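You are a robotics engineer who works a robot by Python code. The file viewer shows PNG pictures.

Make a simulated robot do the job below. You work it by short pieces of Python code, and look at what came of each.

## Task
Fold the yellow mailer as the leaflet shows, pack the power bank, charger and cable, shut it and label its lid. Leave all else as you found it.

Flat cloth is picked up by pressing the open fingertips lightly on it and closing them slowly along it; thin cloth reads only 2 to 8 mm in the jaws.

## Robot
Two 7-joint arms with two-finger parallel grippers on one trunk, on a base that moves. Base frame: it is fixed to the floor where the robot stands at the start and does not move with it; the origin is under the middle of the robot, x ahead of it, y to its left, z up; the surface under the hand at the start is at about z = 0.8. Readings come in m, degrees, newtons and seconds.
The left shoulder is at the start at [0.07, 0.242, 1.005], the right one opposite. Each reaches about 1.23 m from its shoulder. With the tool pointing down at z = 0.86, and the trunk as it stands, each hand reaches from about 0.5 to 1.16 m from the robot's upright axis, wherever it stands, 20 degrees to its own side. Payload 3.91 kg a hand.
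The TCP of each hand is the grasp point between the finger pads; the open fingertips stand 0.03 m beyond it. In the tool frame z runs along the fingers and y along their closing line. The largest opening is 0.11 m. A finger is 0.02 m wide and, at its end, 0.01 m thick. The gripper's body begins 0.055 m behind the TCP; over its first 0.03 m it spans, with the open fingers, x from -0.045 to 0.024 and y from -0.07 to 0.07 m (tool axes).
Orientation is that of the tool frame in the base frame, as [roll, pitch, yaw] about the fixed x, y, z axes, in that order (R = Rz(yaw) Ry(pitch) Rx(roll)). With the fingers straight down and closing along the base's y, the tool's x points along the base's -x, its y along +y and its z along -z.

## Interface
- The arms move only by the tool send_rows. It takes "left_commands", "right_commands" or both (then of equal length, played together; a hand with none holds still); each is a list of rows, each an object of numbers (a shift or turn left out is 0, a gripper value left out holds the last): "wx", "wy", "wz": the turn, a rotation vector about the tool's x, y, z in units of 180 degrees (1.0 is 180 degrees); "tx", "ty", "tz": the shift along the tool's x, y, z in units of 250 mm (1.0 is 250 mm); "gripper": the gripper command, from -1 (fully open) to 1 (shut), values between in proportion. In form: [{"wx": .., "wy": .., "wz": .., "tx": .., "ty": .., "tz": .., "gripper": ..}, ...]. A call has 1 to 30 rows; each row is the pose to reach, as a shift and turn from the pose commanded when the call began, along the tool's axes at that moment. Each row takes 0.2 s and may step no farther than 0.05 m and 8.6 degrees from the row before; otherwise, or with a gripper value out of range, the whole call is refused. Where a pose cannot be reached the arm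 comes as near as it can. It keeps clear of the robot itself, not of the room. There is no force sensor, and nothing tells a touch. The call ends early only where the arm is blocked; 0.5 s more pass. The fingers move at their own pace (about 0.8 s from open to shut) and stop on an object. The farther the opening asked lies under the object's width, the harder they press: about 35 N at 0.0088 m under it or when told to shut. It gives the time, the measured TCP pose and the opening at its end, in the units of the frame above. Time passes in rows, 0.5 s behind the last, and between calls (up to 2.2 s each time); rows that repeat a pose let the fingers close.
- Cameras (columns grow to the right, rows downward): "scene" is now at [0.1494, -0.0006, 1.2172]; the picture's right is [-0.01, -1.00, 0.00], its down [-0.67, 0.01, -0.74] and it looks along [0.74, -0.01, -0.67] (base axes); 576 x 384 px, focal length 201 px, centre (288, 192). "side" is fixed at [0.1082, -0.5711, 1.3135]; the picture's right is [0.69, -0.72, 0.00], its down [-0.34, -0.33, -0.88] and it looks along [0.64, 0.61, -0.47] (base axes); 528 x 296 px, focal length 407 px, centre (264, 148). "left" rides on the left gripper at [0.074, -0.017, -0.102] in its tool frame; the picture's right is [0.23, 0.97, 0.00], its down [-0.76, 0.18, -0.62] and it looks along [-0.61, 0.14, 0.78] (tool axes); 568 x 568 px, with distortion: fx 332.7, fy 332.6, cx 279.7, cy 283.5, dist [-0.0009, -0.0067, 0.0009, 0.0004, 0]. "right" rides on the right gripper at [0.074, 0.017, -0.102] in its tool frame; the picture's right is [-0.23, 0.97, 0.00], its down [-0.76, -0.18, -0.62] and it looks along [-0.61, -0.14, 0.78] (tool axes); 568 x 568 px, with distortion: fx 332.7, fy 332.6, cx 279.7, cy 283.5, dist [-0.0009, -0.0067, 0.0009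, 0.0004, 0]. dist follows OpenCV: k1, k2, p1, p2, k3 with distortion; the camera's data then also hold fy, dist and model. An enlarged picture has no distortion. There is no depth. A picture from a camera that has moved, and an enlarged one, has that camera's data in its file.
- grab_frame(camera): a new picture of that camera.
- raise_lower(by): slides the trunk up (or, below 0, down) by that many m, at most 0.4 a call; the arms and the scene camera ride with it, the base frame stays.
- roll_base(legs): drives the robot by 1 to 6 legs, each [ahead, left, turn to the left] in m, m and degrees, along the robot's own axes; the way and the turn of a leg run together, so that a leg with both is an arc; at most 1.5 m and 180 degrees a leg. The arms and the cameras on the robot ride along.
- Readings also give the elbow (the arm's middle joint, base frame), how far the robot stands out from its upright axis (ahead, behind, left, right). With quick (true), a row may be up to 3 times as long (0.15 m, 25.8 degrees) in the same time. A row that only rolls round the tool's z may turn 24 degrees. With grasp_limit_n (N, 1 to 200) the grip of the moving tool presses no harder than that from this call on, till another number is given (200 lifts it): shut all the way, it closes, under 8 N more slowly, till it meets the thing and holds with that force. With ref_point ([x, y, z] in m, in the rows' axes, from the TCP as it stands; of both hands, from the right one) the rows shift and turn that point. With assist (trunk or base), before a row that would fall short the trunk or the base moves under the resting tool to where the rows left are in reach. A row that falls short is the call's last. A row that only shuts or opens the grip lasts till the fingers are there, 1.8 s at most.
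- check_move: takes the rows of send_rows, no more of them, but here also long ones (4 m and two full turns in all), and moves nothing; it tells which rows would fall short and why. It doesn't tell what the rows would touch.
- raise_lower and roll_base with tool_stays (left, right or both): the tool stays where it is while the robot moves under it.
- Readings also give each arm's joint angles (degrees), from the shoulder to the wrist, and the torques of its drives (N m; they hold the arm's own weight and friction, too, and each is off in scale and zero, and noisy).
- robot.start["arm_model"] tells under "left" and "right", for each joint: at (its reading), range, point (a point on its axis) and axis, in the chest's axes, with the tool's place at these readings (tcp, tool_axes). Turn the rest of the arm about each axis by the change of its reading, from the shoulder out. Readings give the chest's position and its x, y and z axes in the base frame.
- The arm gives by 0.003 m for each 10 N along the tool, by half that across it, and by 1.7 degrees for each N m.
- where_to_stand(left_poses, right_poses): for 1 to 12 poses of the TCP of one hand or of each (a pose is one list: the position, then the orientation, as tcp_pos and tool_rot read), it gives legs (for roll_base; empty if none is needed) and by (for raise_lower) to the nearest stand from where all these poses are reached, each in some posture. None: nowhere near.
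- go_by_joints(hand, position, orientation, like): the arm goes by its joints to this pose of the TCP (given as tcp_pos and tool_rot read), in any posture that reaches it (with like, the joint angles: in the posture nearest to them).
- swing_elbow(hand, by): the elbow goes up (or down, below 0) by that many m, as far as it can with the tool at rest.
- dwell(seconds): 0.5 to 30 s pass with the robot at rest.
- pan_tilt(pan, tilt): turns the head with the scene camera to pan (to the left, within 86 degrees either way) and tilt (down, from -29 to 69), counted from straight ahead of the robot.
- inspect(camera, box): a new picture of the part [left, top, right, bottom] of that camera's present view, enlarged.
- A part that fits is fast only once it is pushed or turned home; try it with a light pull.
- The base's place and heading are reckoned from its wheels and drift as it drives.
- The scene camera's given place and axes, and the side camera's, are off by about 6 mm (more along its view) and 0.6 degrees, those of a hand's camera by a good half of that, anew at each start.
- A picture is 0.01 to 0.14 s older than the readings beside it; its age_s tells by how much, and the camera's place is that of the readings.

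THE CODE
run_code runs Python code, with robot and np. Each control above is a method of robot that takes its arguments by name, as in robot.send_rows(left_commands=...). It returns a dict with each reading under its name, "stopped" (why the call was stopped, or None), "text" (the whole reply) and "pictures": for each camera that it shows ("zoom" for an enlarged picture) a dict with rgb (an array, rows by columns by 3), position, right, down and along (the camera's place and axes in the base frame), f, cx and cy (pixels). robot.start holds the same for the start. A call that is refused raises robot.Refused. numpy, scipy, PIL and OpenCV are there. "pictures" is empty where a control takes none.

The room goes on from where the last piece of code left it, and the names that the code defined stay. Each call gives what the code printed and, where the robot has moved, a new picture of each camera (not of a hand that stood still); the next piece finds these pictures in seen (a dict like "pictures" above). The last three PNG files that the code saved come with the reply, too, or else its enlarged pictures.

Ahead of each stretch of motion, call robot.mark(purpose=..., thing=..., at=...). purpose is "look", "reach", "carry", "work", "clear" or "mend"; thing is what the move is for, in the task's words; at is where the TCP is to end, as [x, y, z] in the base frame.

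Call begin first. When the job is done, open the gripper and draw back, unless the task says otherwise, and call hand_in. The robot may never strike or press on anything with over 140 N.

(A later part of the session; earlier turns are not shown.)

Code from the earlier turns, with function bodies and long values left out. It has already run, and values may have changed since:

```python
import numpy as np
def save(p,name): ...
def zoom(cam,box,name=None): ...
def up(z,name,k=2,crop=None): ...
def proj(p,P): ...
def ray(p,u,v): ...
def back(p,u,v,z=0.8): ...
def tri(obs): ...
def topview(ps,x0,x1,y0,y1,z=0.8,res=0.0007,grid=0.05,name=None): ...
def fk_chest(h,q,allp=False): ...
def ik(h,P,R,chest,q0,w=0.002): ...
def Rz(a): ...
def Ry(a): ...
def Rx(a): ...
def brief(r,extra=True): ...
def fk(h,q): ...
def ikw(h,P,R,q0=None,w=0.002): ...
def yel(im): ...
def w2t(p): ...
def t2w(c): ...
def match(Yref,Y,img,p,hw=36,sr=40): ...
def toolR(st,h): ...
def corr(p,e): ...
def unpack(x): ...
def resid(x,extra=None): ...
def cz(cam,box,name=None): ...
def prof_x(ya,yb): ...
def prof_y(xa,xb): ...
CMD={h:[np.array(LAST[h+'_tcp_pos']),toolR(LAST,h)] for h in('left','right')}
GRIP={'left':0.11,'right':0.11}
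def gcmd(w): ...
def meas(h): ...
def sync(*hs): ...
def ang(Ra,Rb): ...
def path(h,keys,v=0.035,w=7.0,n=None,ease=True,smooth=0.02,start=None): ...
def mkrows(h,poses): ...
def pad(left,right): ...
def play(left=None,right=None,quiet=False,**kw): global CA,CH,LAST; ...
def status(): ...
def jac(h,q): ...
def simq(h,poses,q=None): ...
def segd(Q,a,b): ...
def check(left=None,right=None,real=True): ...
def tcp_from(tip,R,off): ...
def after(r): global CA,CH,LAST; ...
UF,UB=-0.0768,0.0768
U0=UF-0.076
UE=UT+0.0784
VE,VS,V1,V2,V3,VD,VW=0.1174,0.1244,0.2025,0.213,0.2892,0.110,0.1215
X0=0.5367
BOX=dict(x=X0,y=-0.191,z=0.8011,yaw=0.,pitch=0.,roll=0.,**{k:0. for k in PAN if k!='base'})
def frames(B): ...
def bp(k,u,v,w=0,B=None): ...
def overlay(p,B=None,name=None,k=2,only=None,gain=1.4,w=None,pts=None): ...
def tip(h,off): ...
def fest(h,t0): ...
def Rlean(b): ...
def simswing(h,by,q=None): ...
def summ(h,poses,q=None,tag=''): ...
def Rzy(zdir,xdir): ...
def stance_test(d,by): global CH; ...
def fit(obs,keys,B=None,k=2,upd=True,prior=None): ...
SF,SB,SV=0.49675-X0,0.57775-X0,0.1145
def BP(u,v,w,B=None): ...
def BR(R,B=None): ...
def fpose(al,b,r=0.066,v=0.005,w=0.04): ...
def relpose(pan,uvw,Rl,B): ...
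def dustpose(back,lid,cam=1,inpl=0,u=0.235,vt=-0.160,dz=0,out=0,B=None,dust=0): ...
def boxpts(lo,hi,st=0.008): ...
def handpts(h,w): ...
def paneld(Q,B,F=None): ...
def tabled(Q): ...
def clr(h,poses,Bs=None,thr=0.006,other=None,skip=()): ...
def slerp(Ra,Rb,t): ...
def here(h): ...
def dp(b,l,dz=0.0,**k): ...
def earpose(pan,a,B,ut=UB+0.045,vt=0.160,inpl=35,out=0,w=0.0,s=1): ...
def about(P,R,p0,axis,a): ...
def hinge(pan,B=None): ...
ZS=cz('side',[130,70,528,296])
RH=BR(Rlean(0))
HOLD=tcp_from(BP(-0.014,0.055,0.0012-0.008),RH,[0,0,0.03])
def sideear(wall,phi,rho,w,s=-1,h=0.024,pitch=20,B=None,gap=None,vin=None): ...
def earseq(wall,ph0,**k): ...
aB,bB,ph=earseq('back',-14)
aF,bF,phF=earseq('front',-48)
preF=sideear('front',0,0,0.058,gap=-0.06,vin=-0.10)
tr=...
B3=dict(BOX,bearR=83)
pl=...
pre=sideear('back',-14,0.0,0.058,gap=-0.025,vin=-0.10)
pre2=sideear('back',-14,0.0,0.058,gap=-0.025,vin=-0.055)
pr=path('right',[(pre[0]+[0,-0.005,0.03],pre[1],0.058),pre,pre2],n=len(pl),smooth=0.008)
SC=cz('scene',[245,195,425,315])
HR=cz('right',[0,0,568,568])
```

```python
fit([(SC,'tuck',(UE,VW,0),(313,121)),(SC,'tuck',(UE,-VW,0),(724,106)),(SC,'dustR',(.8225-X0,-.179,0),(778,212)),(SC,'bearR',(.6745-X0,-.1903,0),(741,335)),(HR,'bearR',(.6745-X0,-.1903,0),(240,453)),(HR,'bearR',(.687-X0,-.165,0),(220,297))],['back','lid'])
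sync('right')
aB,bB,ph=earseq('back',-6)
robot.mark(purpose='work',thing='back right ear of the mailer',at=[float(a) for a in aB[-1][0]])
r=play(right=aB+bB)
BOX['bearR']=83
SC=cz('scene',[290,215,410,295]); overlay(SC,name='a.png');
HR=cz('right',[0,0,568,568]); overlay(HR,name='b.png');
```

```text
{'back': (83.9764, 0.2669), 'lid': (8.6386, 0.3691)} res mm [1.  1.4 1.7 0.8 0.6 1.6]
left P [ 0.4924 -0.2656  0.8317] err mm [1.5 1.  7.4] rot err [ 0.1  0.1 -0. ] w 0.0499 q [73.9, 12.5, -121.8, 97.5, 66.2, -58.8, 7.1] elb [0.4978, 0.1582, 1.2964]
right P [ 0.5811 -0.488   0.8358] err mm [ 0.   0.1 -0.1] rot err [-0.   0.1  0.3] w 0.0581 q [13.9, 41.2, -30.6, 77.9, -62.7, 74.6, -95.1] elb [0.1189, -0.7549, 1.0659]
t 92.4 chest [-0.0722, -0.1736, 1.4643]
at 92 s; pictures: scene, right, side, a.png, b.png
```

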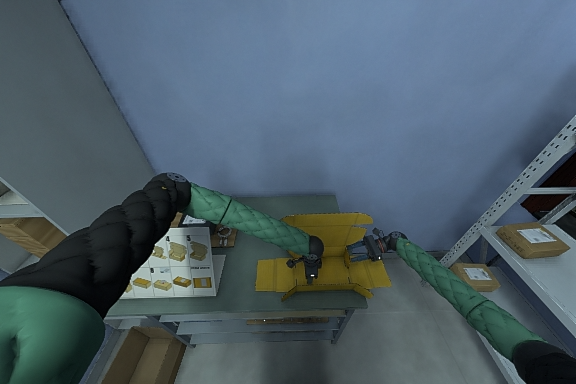

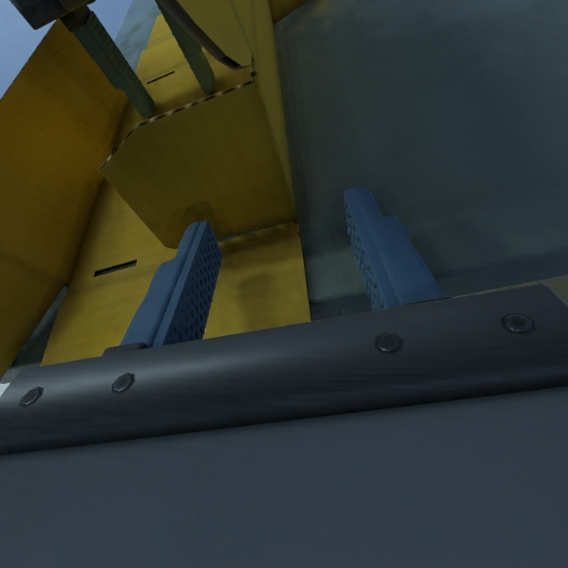

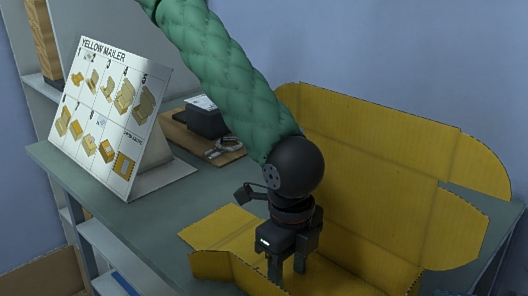

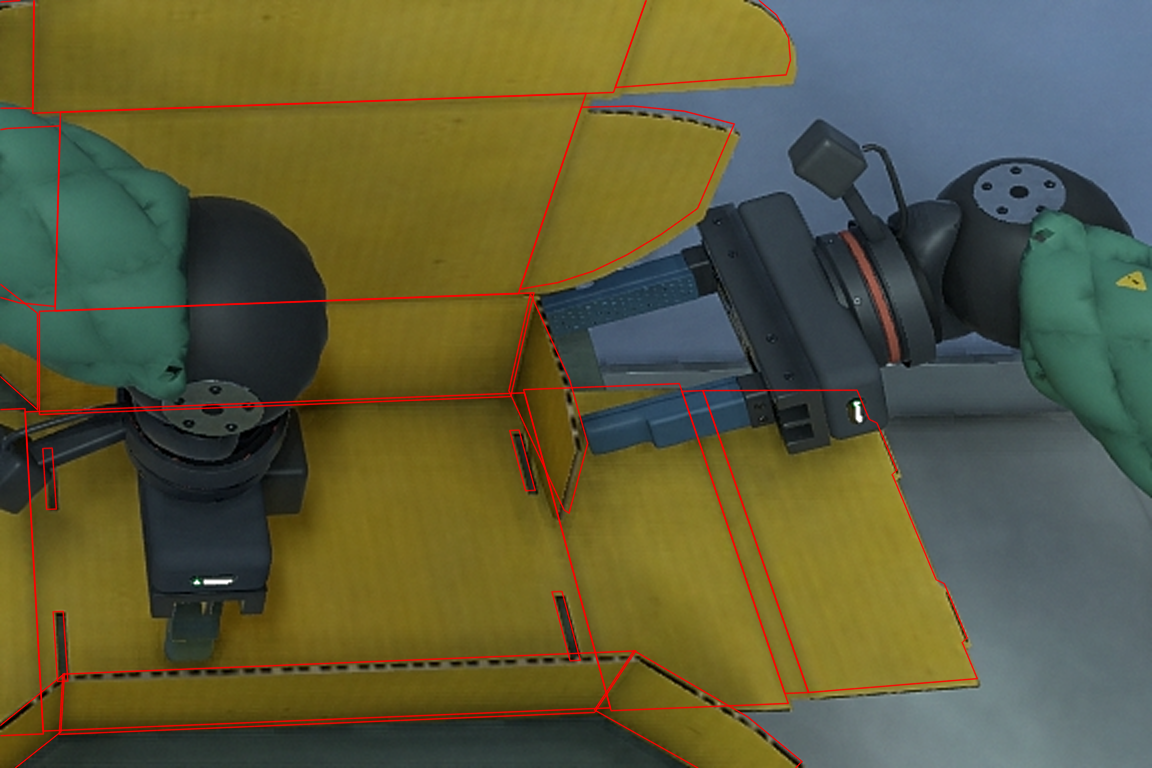

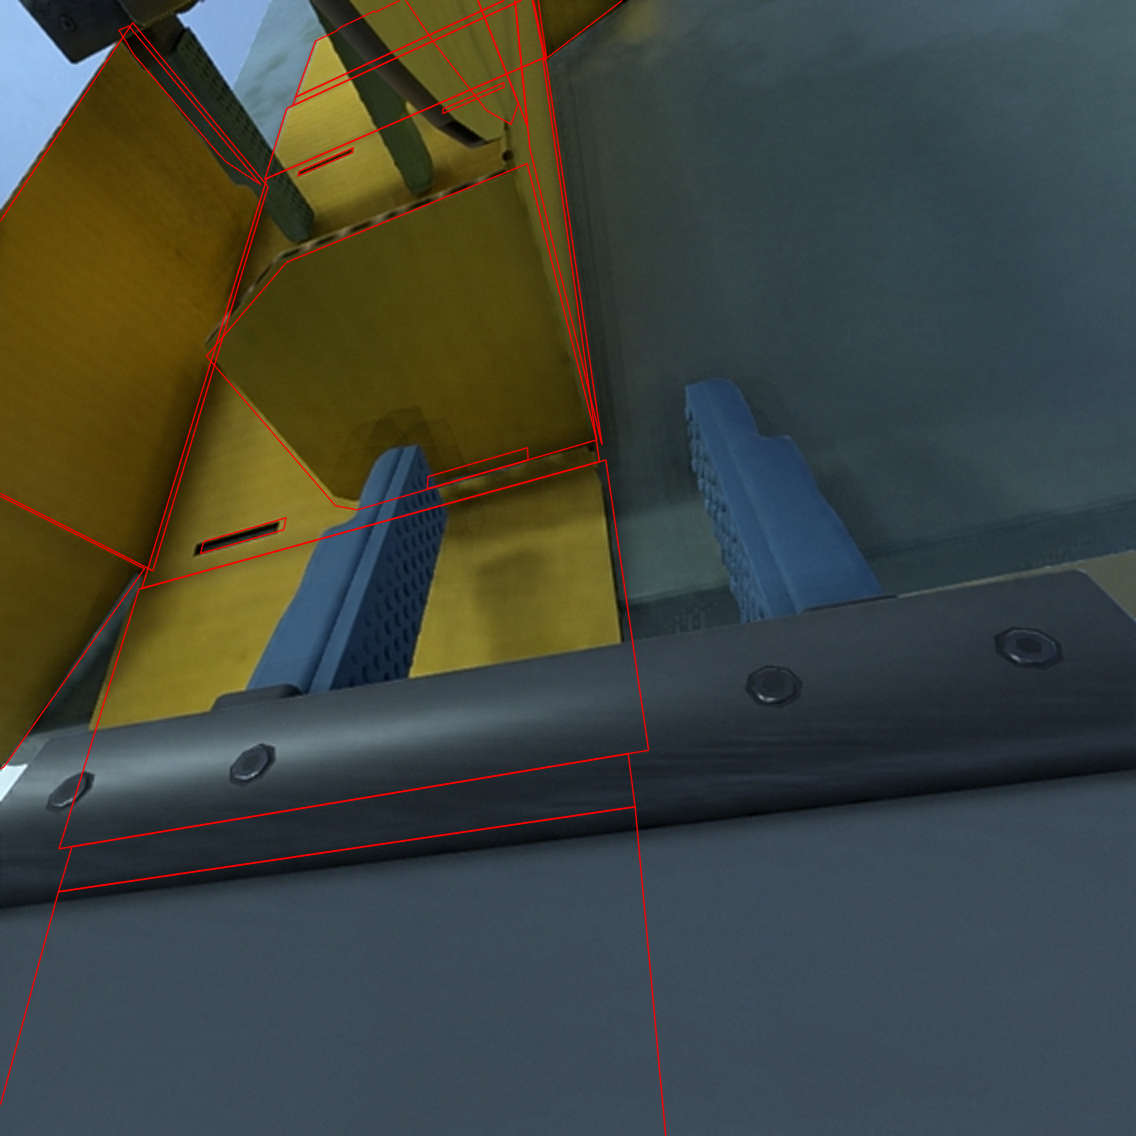

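```python
BOX['bearR']=84.5
aF,bF,phF=earseq('front',-14)
tr=path('right',[sideear('back',0,0,0.058,gap=0.075,vin=-0.072),sideear('front',0,0,0.058,gap=-0.03,vin=-0.082),sideear('front',0,0,0.058,gap=-0.062,vin=-0.075),sideear('front',0,0,0.058,gap=-0.058,vin=-0.045),sideear('front',0,0,0.058,gap=-0.035,vin=-0.046)],v=0.033,smooth=0.006)
summ('right',tr+aF+bF); clr('right',tr)
robot.mark(purpose='work',thing='front right ear of the mailer',at=[float(a) for a in aF[-1][0]])
r=play(right=tr)
r=play(right=aF+bF)
BOX['fearR']=83
SC=cz('scene',[290,230,410,310]); overlay(SC,name='a.png');
HR=cz('right',[0,0,568,568]); overlay(HR,name='b.png');
```

```text
right 29 end [  -6.   48.  -24.   95.  -61.   64. -108.] margin [ 48.  65. 117.  45.  99.  40.  57.] err 0.0 elb [-0.01 -0.81  1.09] leaf 0.555 maxstep 4.0
right 9 f+:fearR 3
right 10 f+:fearR -1
right 11 f+:fearR -1
left P [ 0.4942 -0.2636  0.8322] err mm [3.3 3.  7.9] rot err [0.1 0.  0.1] w 0.0503 q [73.9, 12.6, -121.8, 97.2, 66.3, -58.7, 6.9] elb [0.4956, 0.1624, 1.2983]
right P [ 0.3655 -0.5148  0.8288] err mm [ 1.3 -0.  -0.3] rot err [-0.1  0.1  0.3] w 0.0581 q [-15.2, 51.5, -19.6, 99.1, -58.5, 62.5, -112.8] elb [-0.0668, -0.8297, 1.1203]
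t 95.4 chest [-0.0738, -0.1736, 1.4649]
STOPPED stopped in row 10 (left hand): the arm was blocked; the commanded pose is now the measured one
clock: 97.8
left_tcp_pos: [0.4949, -0.2631, 0.8321]
left_tool_rot: [180.0, -0.4, 91.0]
left_gripper_width: 0.0503
left_joint angles: [74.1, 12.7, -121.7, 97.6, 66.2, -59.2, 7.3]
left_joint torques: [46.36, -1.56, 15.54, 4.39, -0.22, 0.13, -0.22]
left_elbow: [0.4968, 0.159, 1.2976]
right_tcp_pos: [0.4395, -0.4552, 0.8336]
right_tool_rot: [164.7, -69.4, 105.6]
right_gripper_width: 0.0223
right_joint angles: [-4.7, 46.6, -25.2, 97.0, -63.4, 61.8, -105.6]
right_joint torques: [10.01, 16.81, 18.48, 10.93, 0.75, 0.35, 0.33]
right_elbow: [-0.0056, -0.7949, 1.0793]
right joints allow a turn about the tool's z of: [340.0, -70.0]
trunk travel left (down, up): [-0.91, 0.03]
robot x, y, heading: [-0.0801, -0.1696, 0.2]
stands out: [0.678, 0.27, 0.412, 0.726]
chest position: [-0.07, -0.1742, 1.4641]
chest axes: [[1.0, -0.0002, -0.0079], [0.0002, 1.0, 0.0031], [0.0079, -0.0031, 1.0]]
head pan, tilt: [-0.8, 41.4]
stopped in row 10 (left hand): the arm was blocked; the commanded pose is now the measured one
left P [ 0.4949 -0.2631  0.8321] err mm [4.  3.5 7.8] rot err [0.4 0.  0.3] w 0.0503 q [74.1, 12.7, -121.7, 97.6, 66.2, -59.2, 7.3] elb [0.4968, 0.159, 1.2976]
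right P [ 0.4395 -0.4552  0.8336] err mm [ 5.  34.7 -2.3] rot err [0.1 0.2 0.5] w 0.0223 q [-4.7, 46.6, -25.2, 97.0, -63.4, 61.8, -105.6] elb [-0.0056, -0.7949, 1.0793]
t 97.8 chest [-0.07, -0.1742, 1.4641]
Traceback (most recent call last):
  File "code60", line 8, in <module>
    r=play(right=aF+bF)
  File "code17", line 60, in play
    print('STOPPED',r['stopped']); print(r['text']); status(); raise RuntimeError('stopped')
                                                               ^^^^^^^^^^^^^^^^^^^^^^^^^^^^^
RuntimeError: stopped
at 98 s; pictures: scene, right, left, side
```

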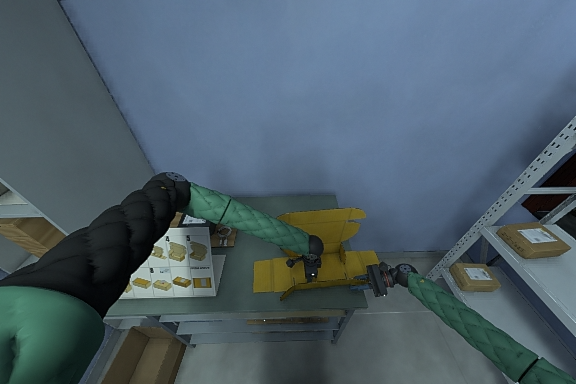

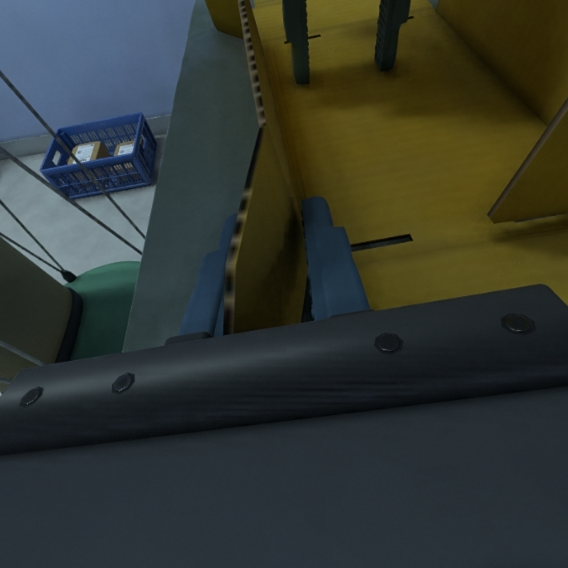

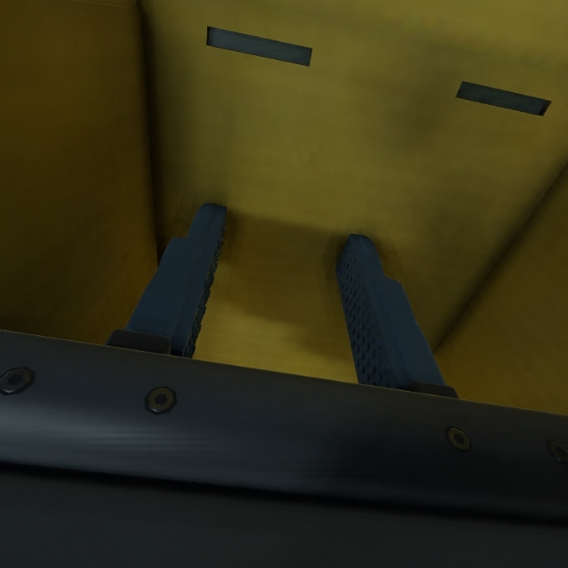

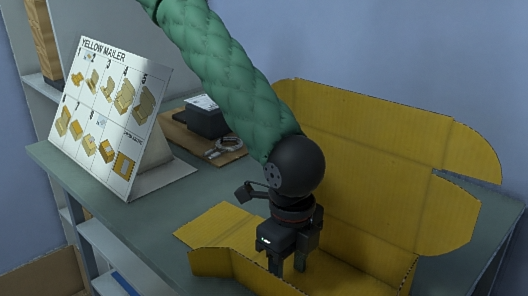

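```python
sync('left','right'); GRIP['right']=0.022
SC=cz('scene',[245,195,425,315]); overlay(SC,name='a.png');
HR=cz('right',[0,0,568,568]); overlay(HR,name='b.png');
Z=cz('scene',[325,245,405,305],'c.png')
```

```text
at 98 s; pictures: a.png, b.png, c.png
```

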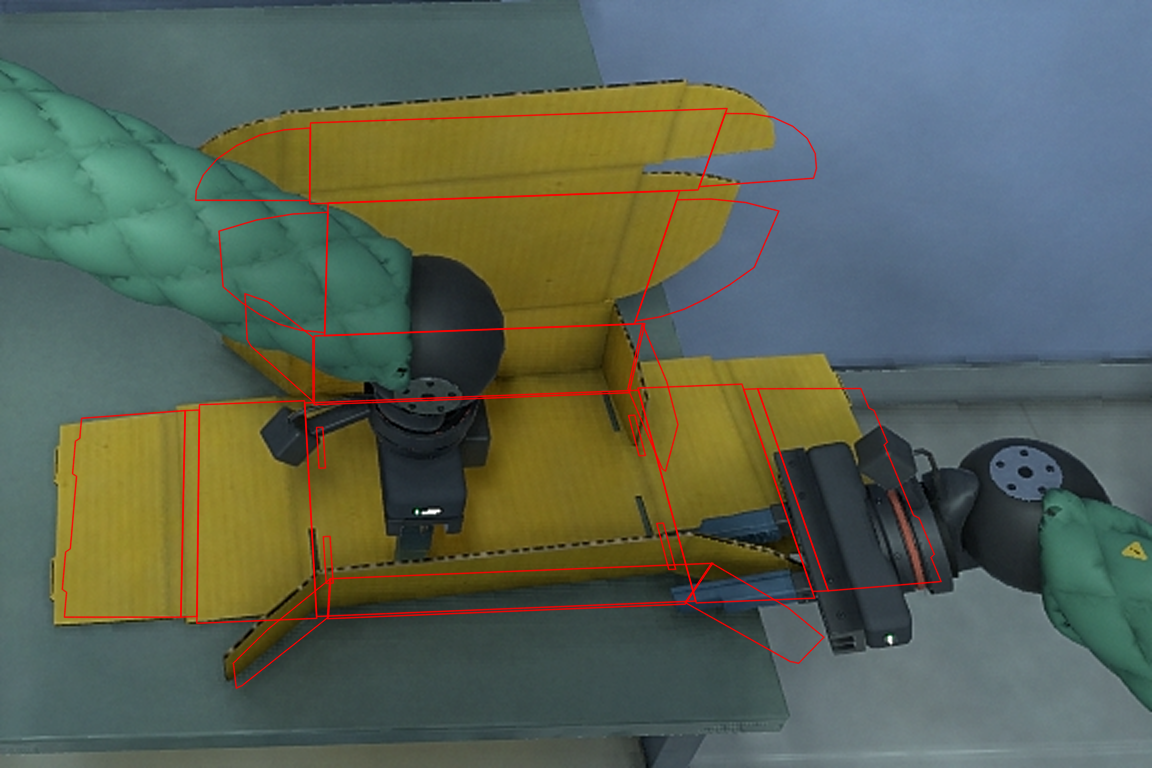

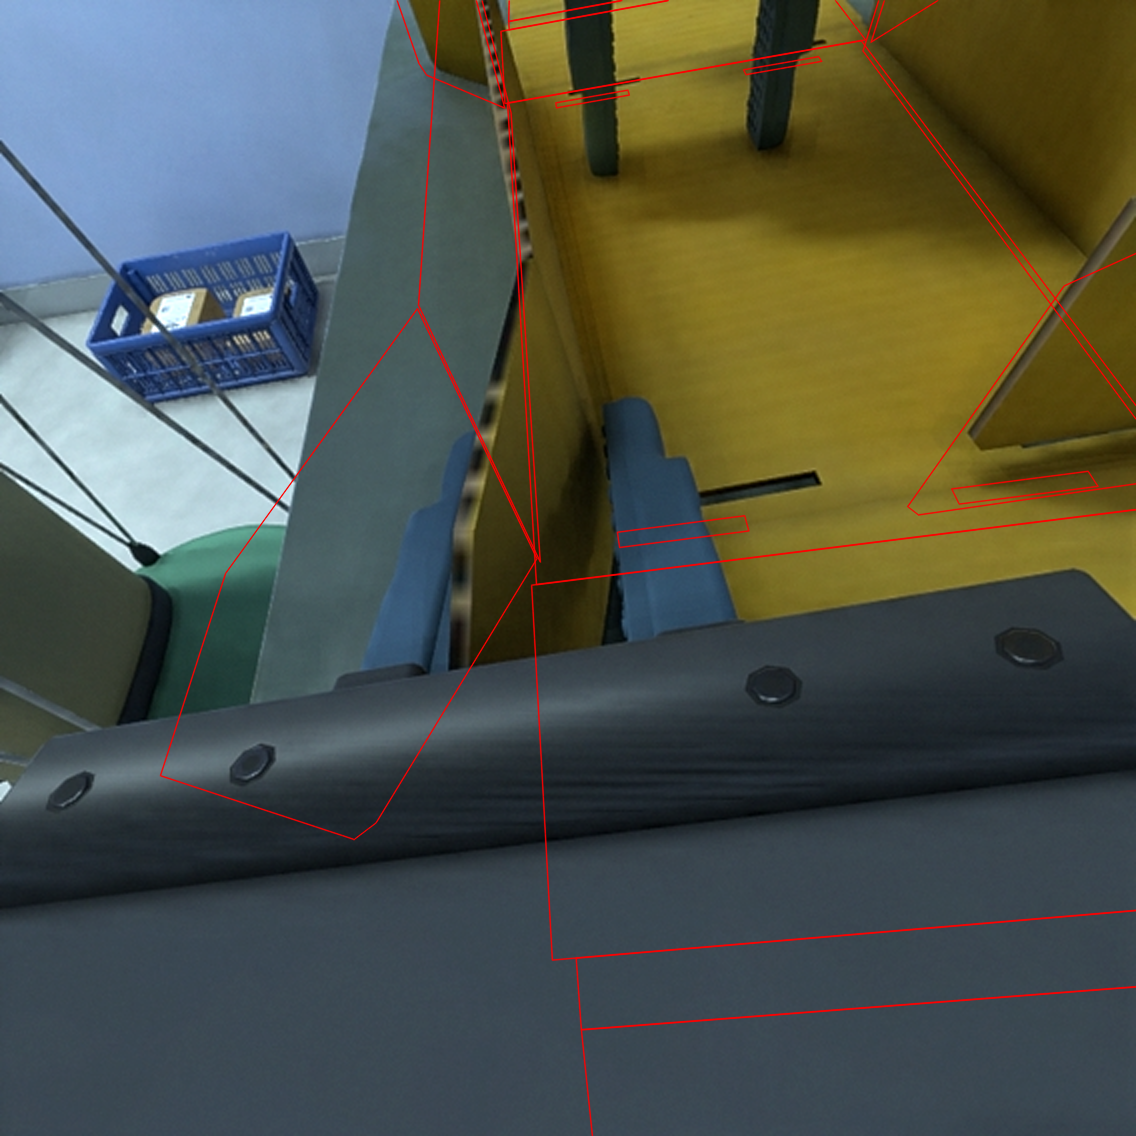

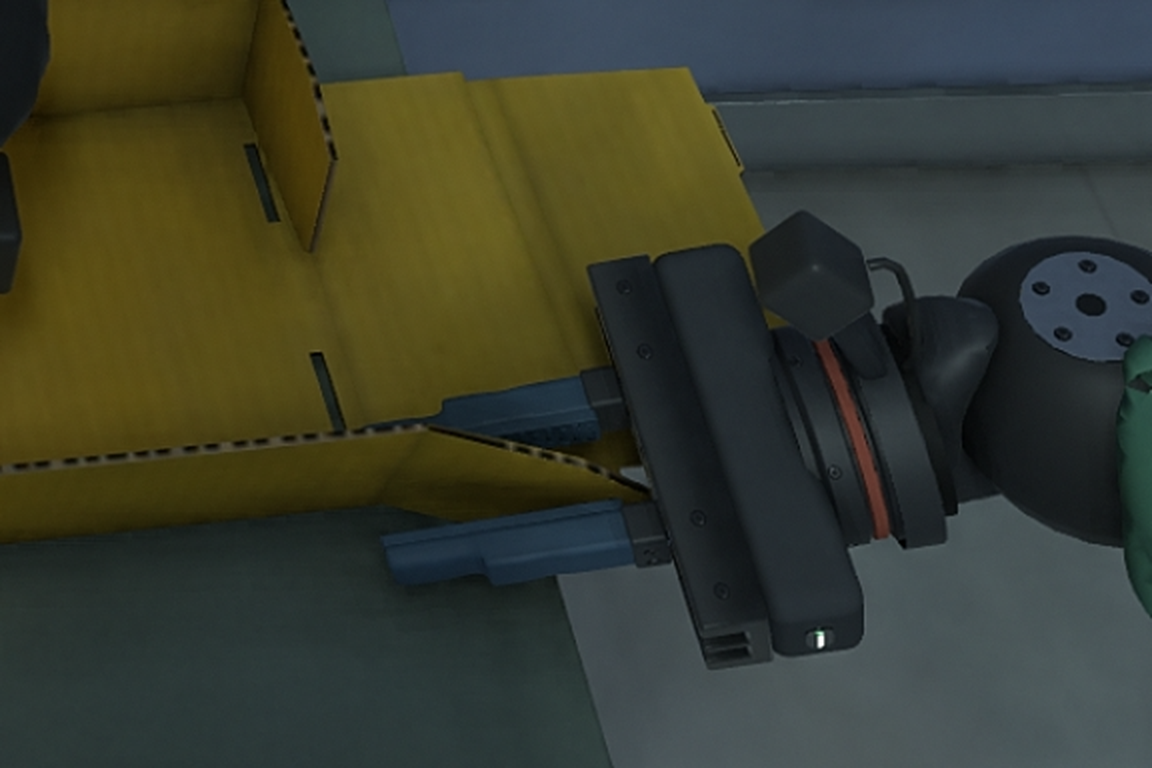

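```python
BOX.update(fearR=-15,bearR=84)
fit([(SC,'front',(U0,VE,0),(316,572)),(SC,'front',(U0,-VE,0),(690,534)),(SC,'innL',(.466-X0,V3),(54,623)),(SC,'innL',(.608-X0,V3),(61,426)),(SC,'innR',(.608-X0,-V3),(823,354)),(SC,'outR',(.6153-X0,-V1),(710,357)),
 (SC,'tuck',(UE,VW,0),(286,112)),(SC,'tuck',(UE,-VW,0),(686,81)),(SC,'dustR',(.8225-X0,-.179,0),(739,183)),(Z,'bearR',(.6745-X0,-.1903,0),(311,248)),(Z,'base',(SB,-SV),(262,182)),(Z,'front',(U0,-VE,0),(428,426)),
 (SC,'fearL',(.400-X0,.1903,0),(225,661)),(Z,'fearR',(.400-X0,-.1903,0),(648,490)),(HR,'base',(.5125-X0,-SV),(817,478)),(HR,'bearR',(.622-X0,-.1903,0),(971,434))],
 ['x','y','yaw','back','lid','front','bearR','fearL','fearR'])
overlay(HR,name='b.png');
P,R=meas('right'); Rf,tf=frames(BOX)['front']; print(Rf.T@(P+R[:,2]*.03-tf))
```

```text
{'x': (0.5195, 0.0002), 'y': (-0.3092, 0.0001), 'yaw': (4.2283, 0.0431), 'back': (98.1162, 0.301), 'lid': (-10.983, 0.4222), 'front': (81.9182, 0.2431), 'bearR': (94.6597, 0.3298), 'fearL': (-33.5512, 0.4367), 'fearR': (-16.6411, 0.4309)} res mm [ 1.6  1.8  0.8  1.9  1.5  2.4  3.   1.7  4.5  8.6  1.3  0.8  0.1  0.9  1.3 13.3]
[-0.1005 -0.1116 -0.008 ]
at 98 s; pictures: b.png
```

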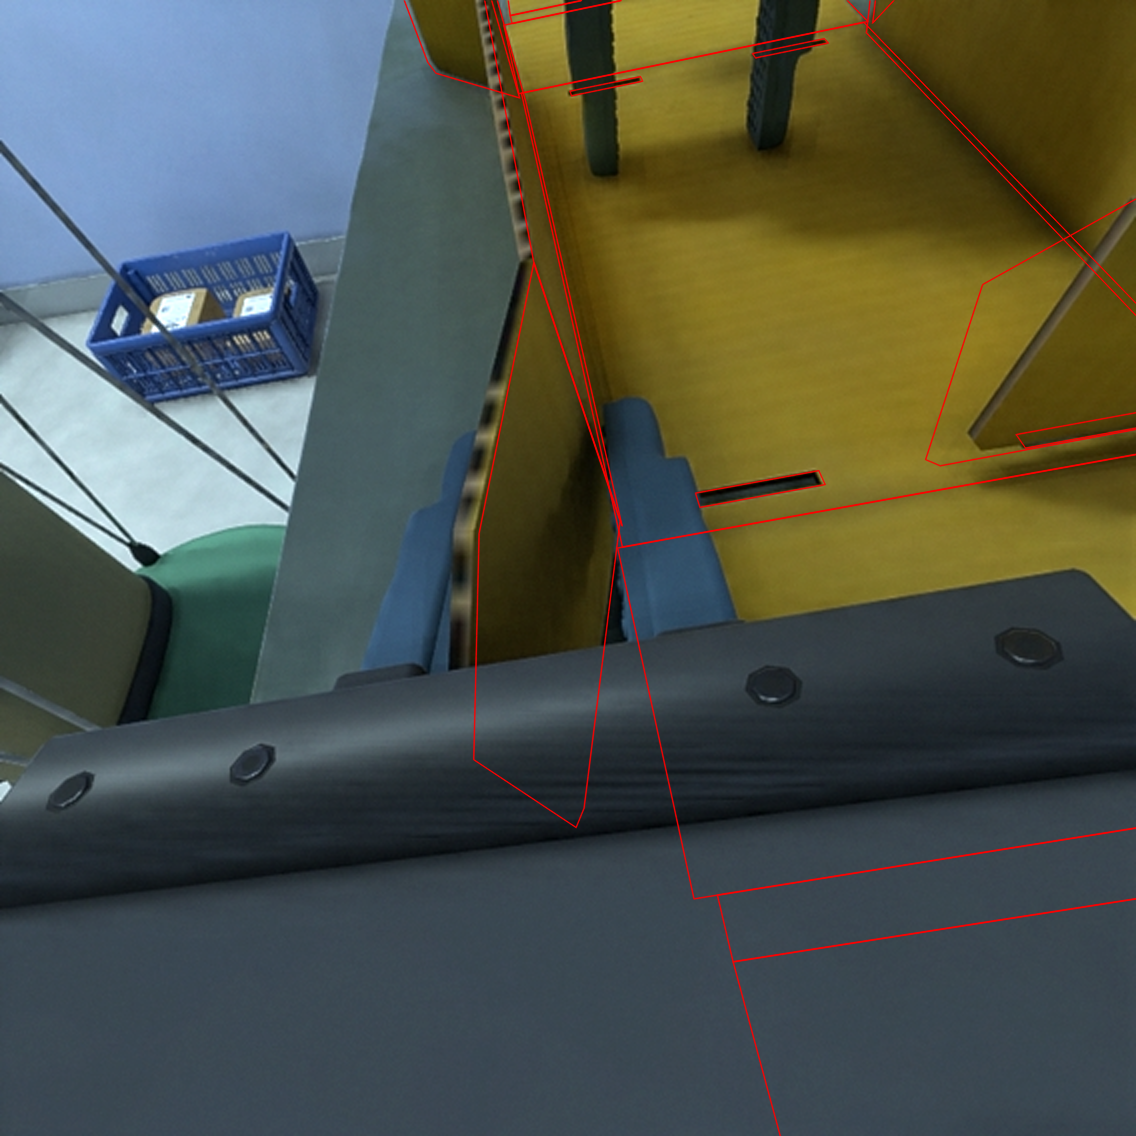

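```python
BOX.update(back=84,lid=8,bearR=84)
fit([(SC,'front',(U0,VE,0),(316,572)),(SC,'front',(U0,-VE,0),(690,534)),(SC,'innL',(.466-X0,V3),(54,623)),(SC,'innL',(.608-X0,V3),(61,426)),(SC,'innR',(.608-X0,-V3),(823,354)),(SC,'outR',(.6153-X0,-V1),(710,357)),
 (SC,'tuck',(UE,VW,0),(286,112)),(SC,'tuck',(UE,-VW,0),(686,81)),(SC,'dustR',(.8225-X0,-.179,0),(739,183)),(Z,'bearR',(.622-X0,-.1903,0),(311,248)),(Z,'bearR',(.6745-X0,-.1903,0),(334,158)),(Z,'base',(SB,-SV),(262,182)),(Z,'front',(U0,-VE,0),(428,426)),
 (SC,'fearL',(.400-X0,.1903,0),(225,661)),(Z,'fearR',(.400-X0,-.1903,0),(648,490)),(HR,'base',(.5125-X0,-SV),(817,478)),(HR,'bearR',(.622-X0,-.1903,0),(971,434))],
 ['x','y','yaw','back','lid','front','bearR','fearL','fearR'])
BOX.update(front=83.5,fearR=-33)
P,R=meas('right')
pr=[(P-R[:,2]*d,R,w) for d,w in ((0.008,0.04),(0.025,0.058),(0.048,0.058),(0.07,0.058))]
k1=sideear('front',0,0,0.058,gap=-0.01,vin=-0.095); k2=sideear('front',0,0,0.058,gap=-0.075,vin=-0.095); k3=sideear('front',0,0,0.058,gap=-0.07,vin=-0.05)
pr+=path('right',[k1,k2+(0.025,)],start=pr[-1],v=0.025,smooth=0)+[k2]+path('right',[k3],start=k2,v=0.018,smooth=0)
clr('right',pr[3:]); summ('right',pr)
pl=[(CMD['left'][0]+[0,0,-d],CMD['left'][1],0.05) for d in (0.002,0.005,0.007)]
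robot.mark(purpose='mend',thing='front right ear of the mailer',at=[float(a) for a in pr[-1][0]])
r=play(pl,pr)
SC=cz('scene',[290,230,410,320]); overlay(SC,name='a.png');
HR=cz('right',[0,0,568,568]); overlay(HR,name='b.png');
```

```text
{'x': (0.5184, 0.0002), 'y': (-0.3091, 0.0001), 'yaw': (4.0773, 0.0432), 'back': (83.981, 0.2546), 'lid': (8.2172, 0.331), 'front': (82.7076, 0.2431), 'bearR': (87.7028, 0.2646), 'fearL': (-34.0223, 0.4382), 'fearR': (-16.1946, 0.432)} res mm [1.4 1.5 1.2 1.7 0.9 1.  2.6 1.  1.6 1.1 0.1 0.4 1.1 0.1 0.9 0.1 0.6]
right 0 f-:fearR -1
right 1 f-:fearR 3
 right 17 end [ -15.   52.  -20.   98.  -59.   65. -115.] margin [ 50.  70. 122.  46. 101.  45.  54.] err 0.0 elb [-0.06 -0.83  1.12] leaf 0.584 maxstep 3.0
left P [ 0.4941 -0.2635  0.8331] err mm [-0.8 -0.4  8. ] rot err [-0.  -0.  -0.1] w 0.0503 q [73.8, 12.6, -121.7, 97.2, 66.3, -59.1, 6.8] elb [0.4987, 0.1594, 1.297]
right P [ 0.3518 -0.5176  0.8264] err mm [-2.  -0.6  2.5] rot err [ 0.1 -0.1 -0.3] w 0.0585 q [-15.6, 51.9, -19.8, 98.9, -58.6, 64.6, -115.5] elb [-0.0689, -0.8283, 1.1245]
t 101.5 chest [-0.073, -0.1758, 1.4643]
at 102 s; pictures: scene, right, side, a.png, b.png
```

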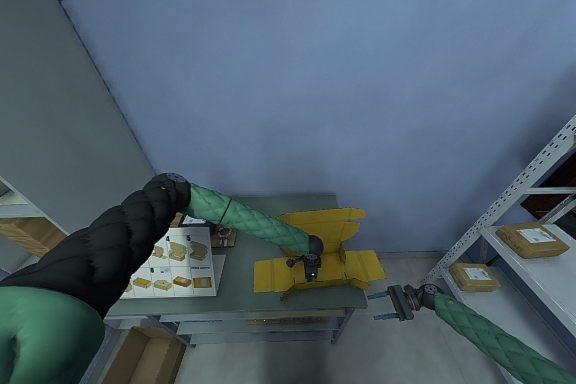

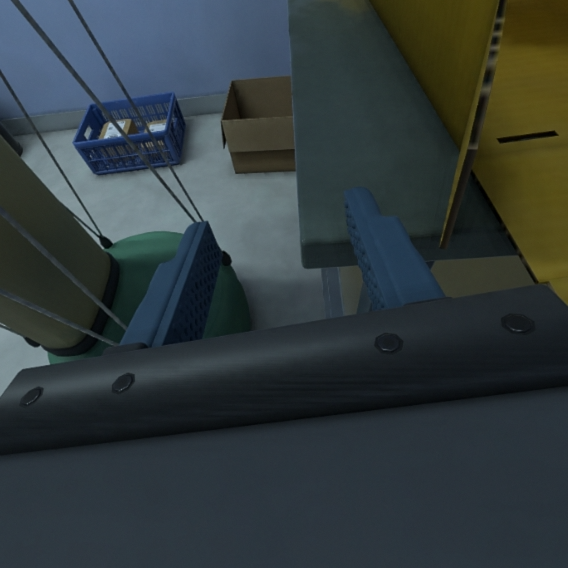

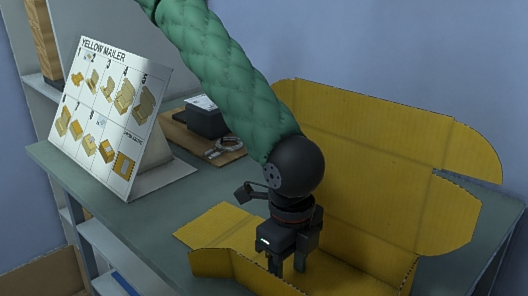

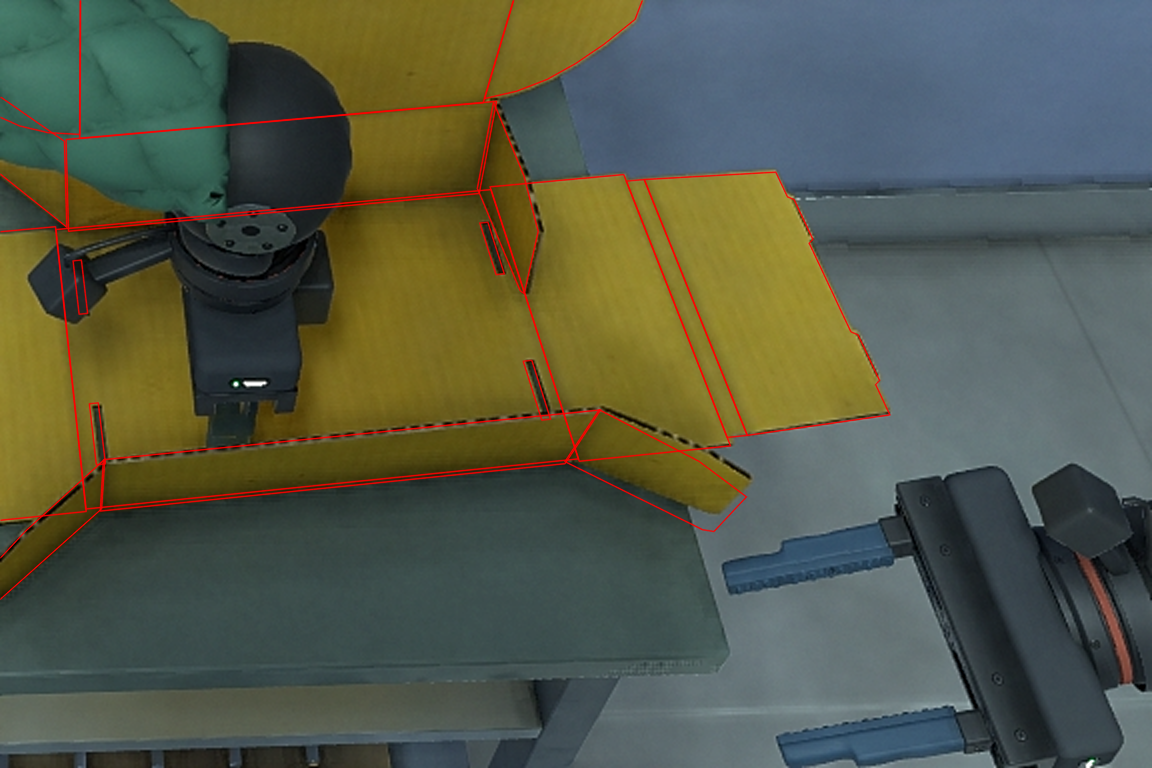

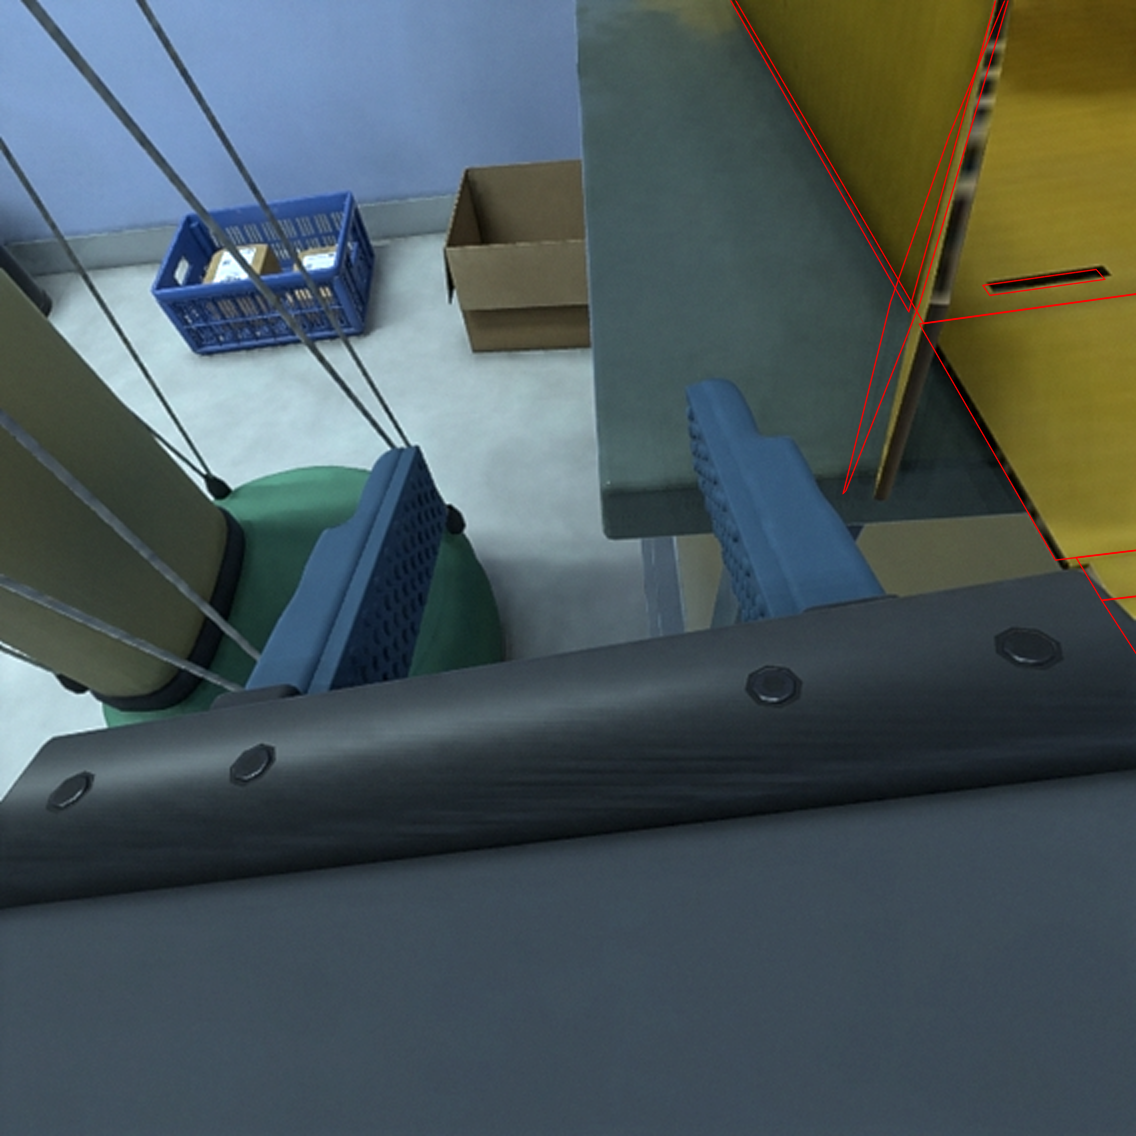

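```python
sync('right')
aF,bF,phF=earseq('front',-14)
a0=[sideear('front',0,0,0.058,gap=g,vin=-0.048) for g in (-0.06,-0.045,-0.03)]
robot.mark(purpose='work',thing='front right ear of the mailer',at=[float(a) for a in aF[-1][0]])
r=play(right=a0+aF[:6]); print(phF[:6])
BOX['fearR']=78
SC=cz('scene',[290,230,410,320]); overlay(SC,name='a.png');
HR=cz('right',[0,0,568,568]); overlay(HR,name='b.png');
```

```text
left P [ 0.4941 -0.2635  0.8331] err mm [-0.8 -0.4  8. ] rot err [-0.1 -0.  -0.1] w 0.0503 q [73.8, 12.6, -121.7, 97.3, 66.2, -59.1, 7.0] elb [0.4988, 0.1596, 1.2993]
right P [ 0.4615 -0.4749  0.8353] err mm [-1.1  0.5 -1.3] rot err [-0.3  0.1  0.4] w 0.0582 q [-1.0, 46.3, -25.8, 92.9, -63.2, 67.1, -107.8] elb [0.0144, -0.7938, 1.0783]
t 103.7 chest [-0.0721, -0.1756, 1.4651]
[np.float64(-14.0), np.float64(3.0), np.float64(20.0), np.float64(37.0), np.float64(54.0), np.float64(71.0)]
at 104 s; pictures: scene, right, side, a.png, b.png
```

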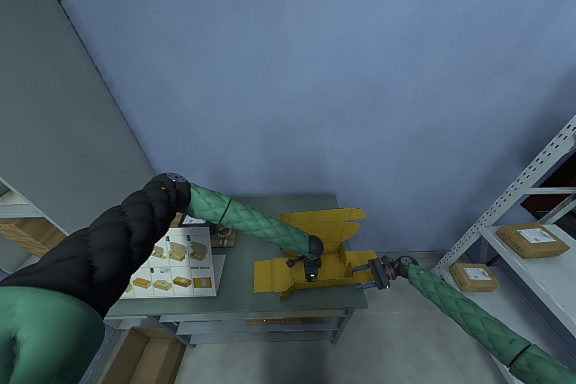

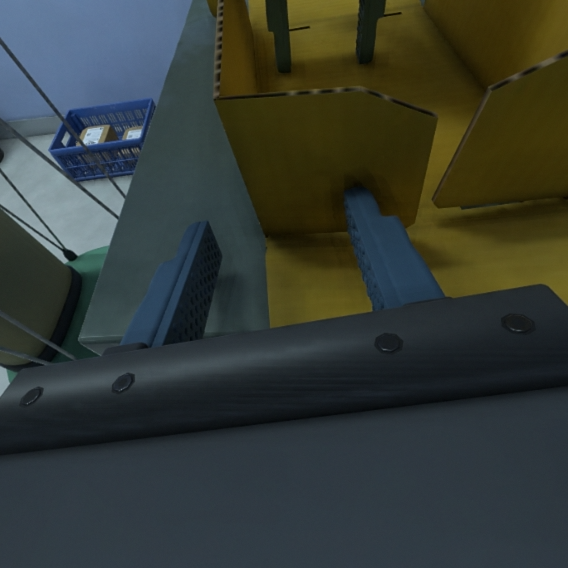

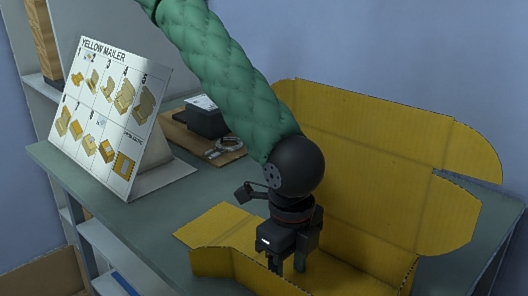

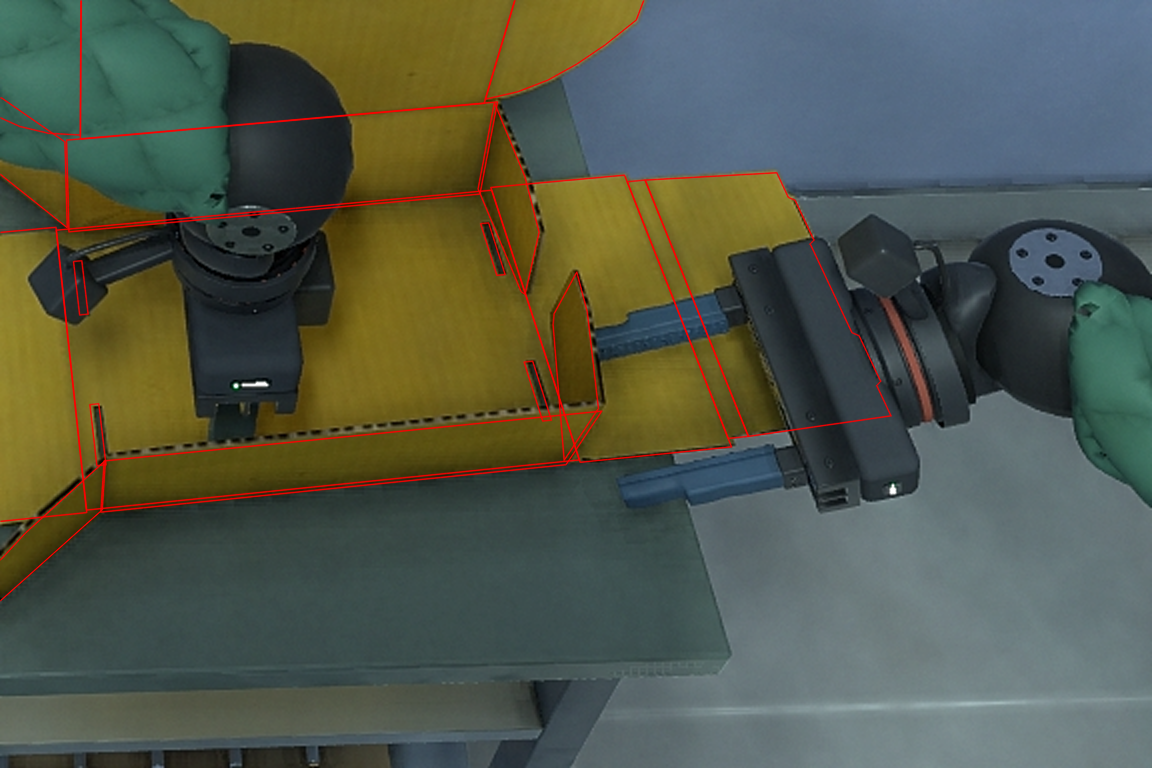

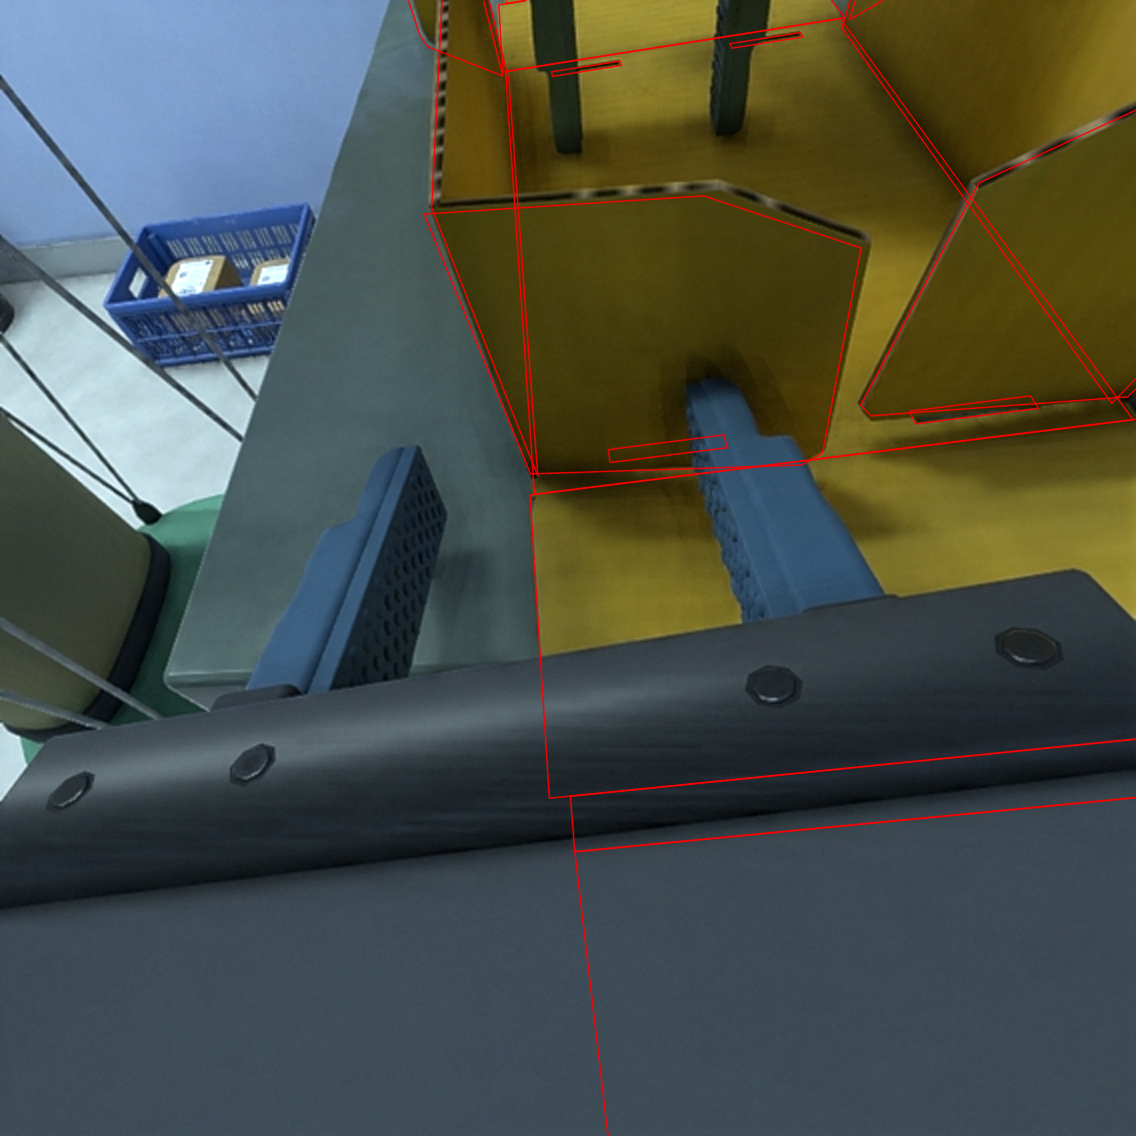

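```python
r=play(right=aF[6:]+bF)
BOX['fearR']=85
SC=cz('scene',[290,230,410,320]); overlay(SC,name='a.png');
HR=cz('right',[0,0,568,568]); overlay(HR,name='b.png');
```

```text
left P [ 0.4944 -0.2633  0.8331] err mm [-0.5 -0.2  8. ] rot err [-0.1 -0.   0. ] w 0.0503 q [73.9, 12.7, -121.7, 97.4, 66.1, -59.0, 7.1] elb [0.4982, 0.1627, 1.2962]
right P [ 0.4555 -0.4794  0.8341] err mm [-1.3  2.1 -1.8] rot err [-0.3 -0.1  0.1] w 0.0581 q [-2.0, 46.9, -25.3, 93.3, -62.7, 66.8, -108.5] elb [0.0097, -0.7949, 1.0849]
t 106.4 chest [-0.0715, -0.1747, 1.4646]
at 106 s; pictures: scene, right, side, a.png, b.png
```

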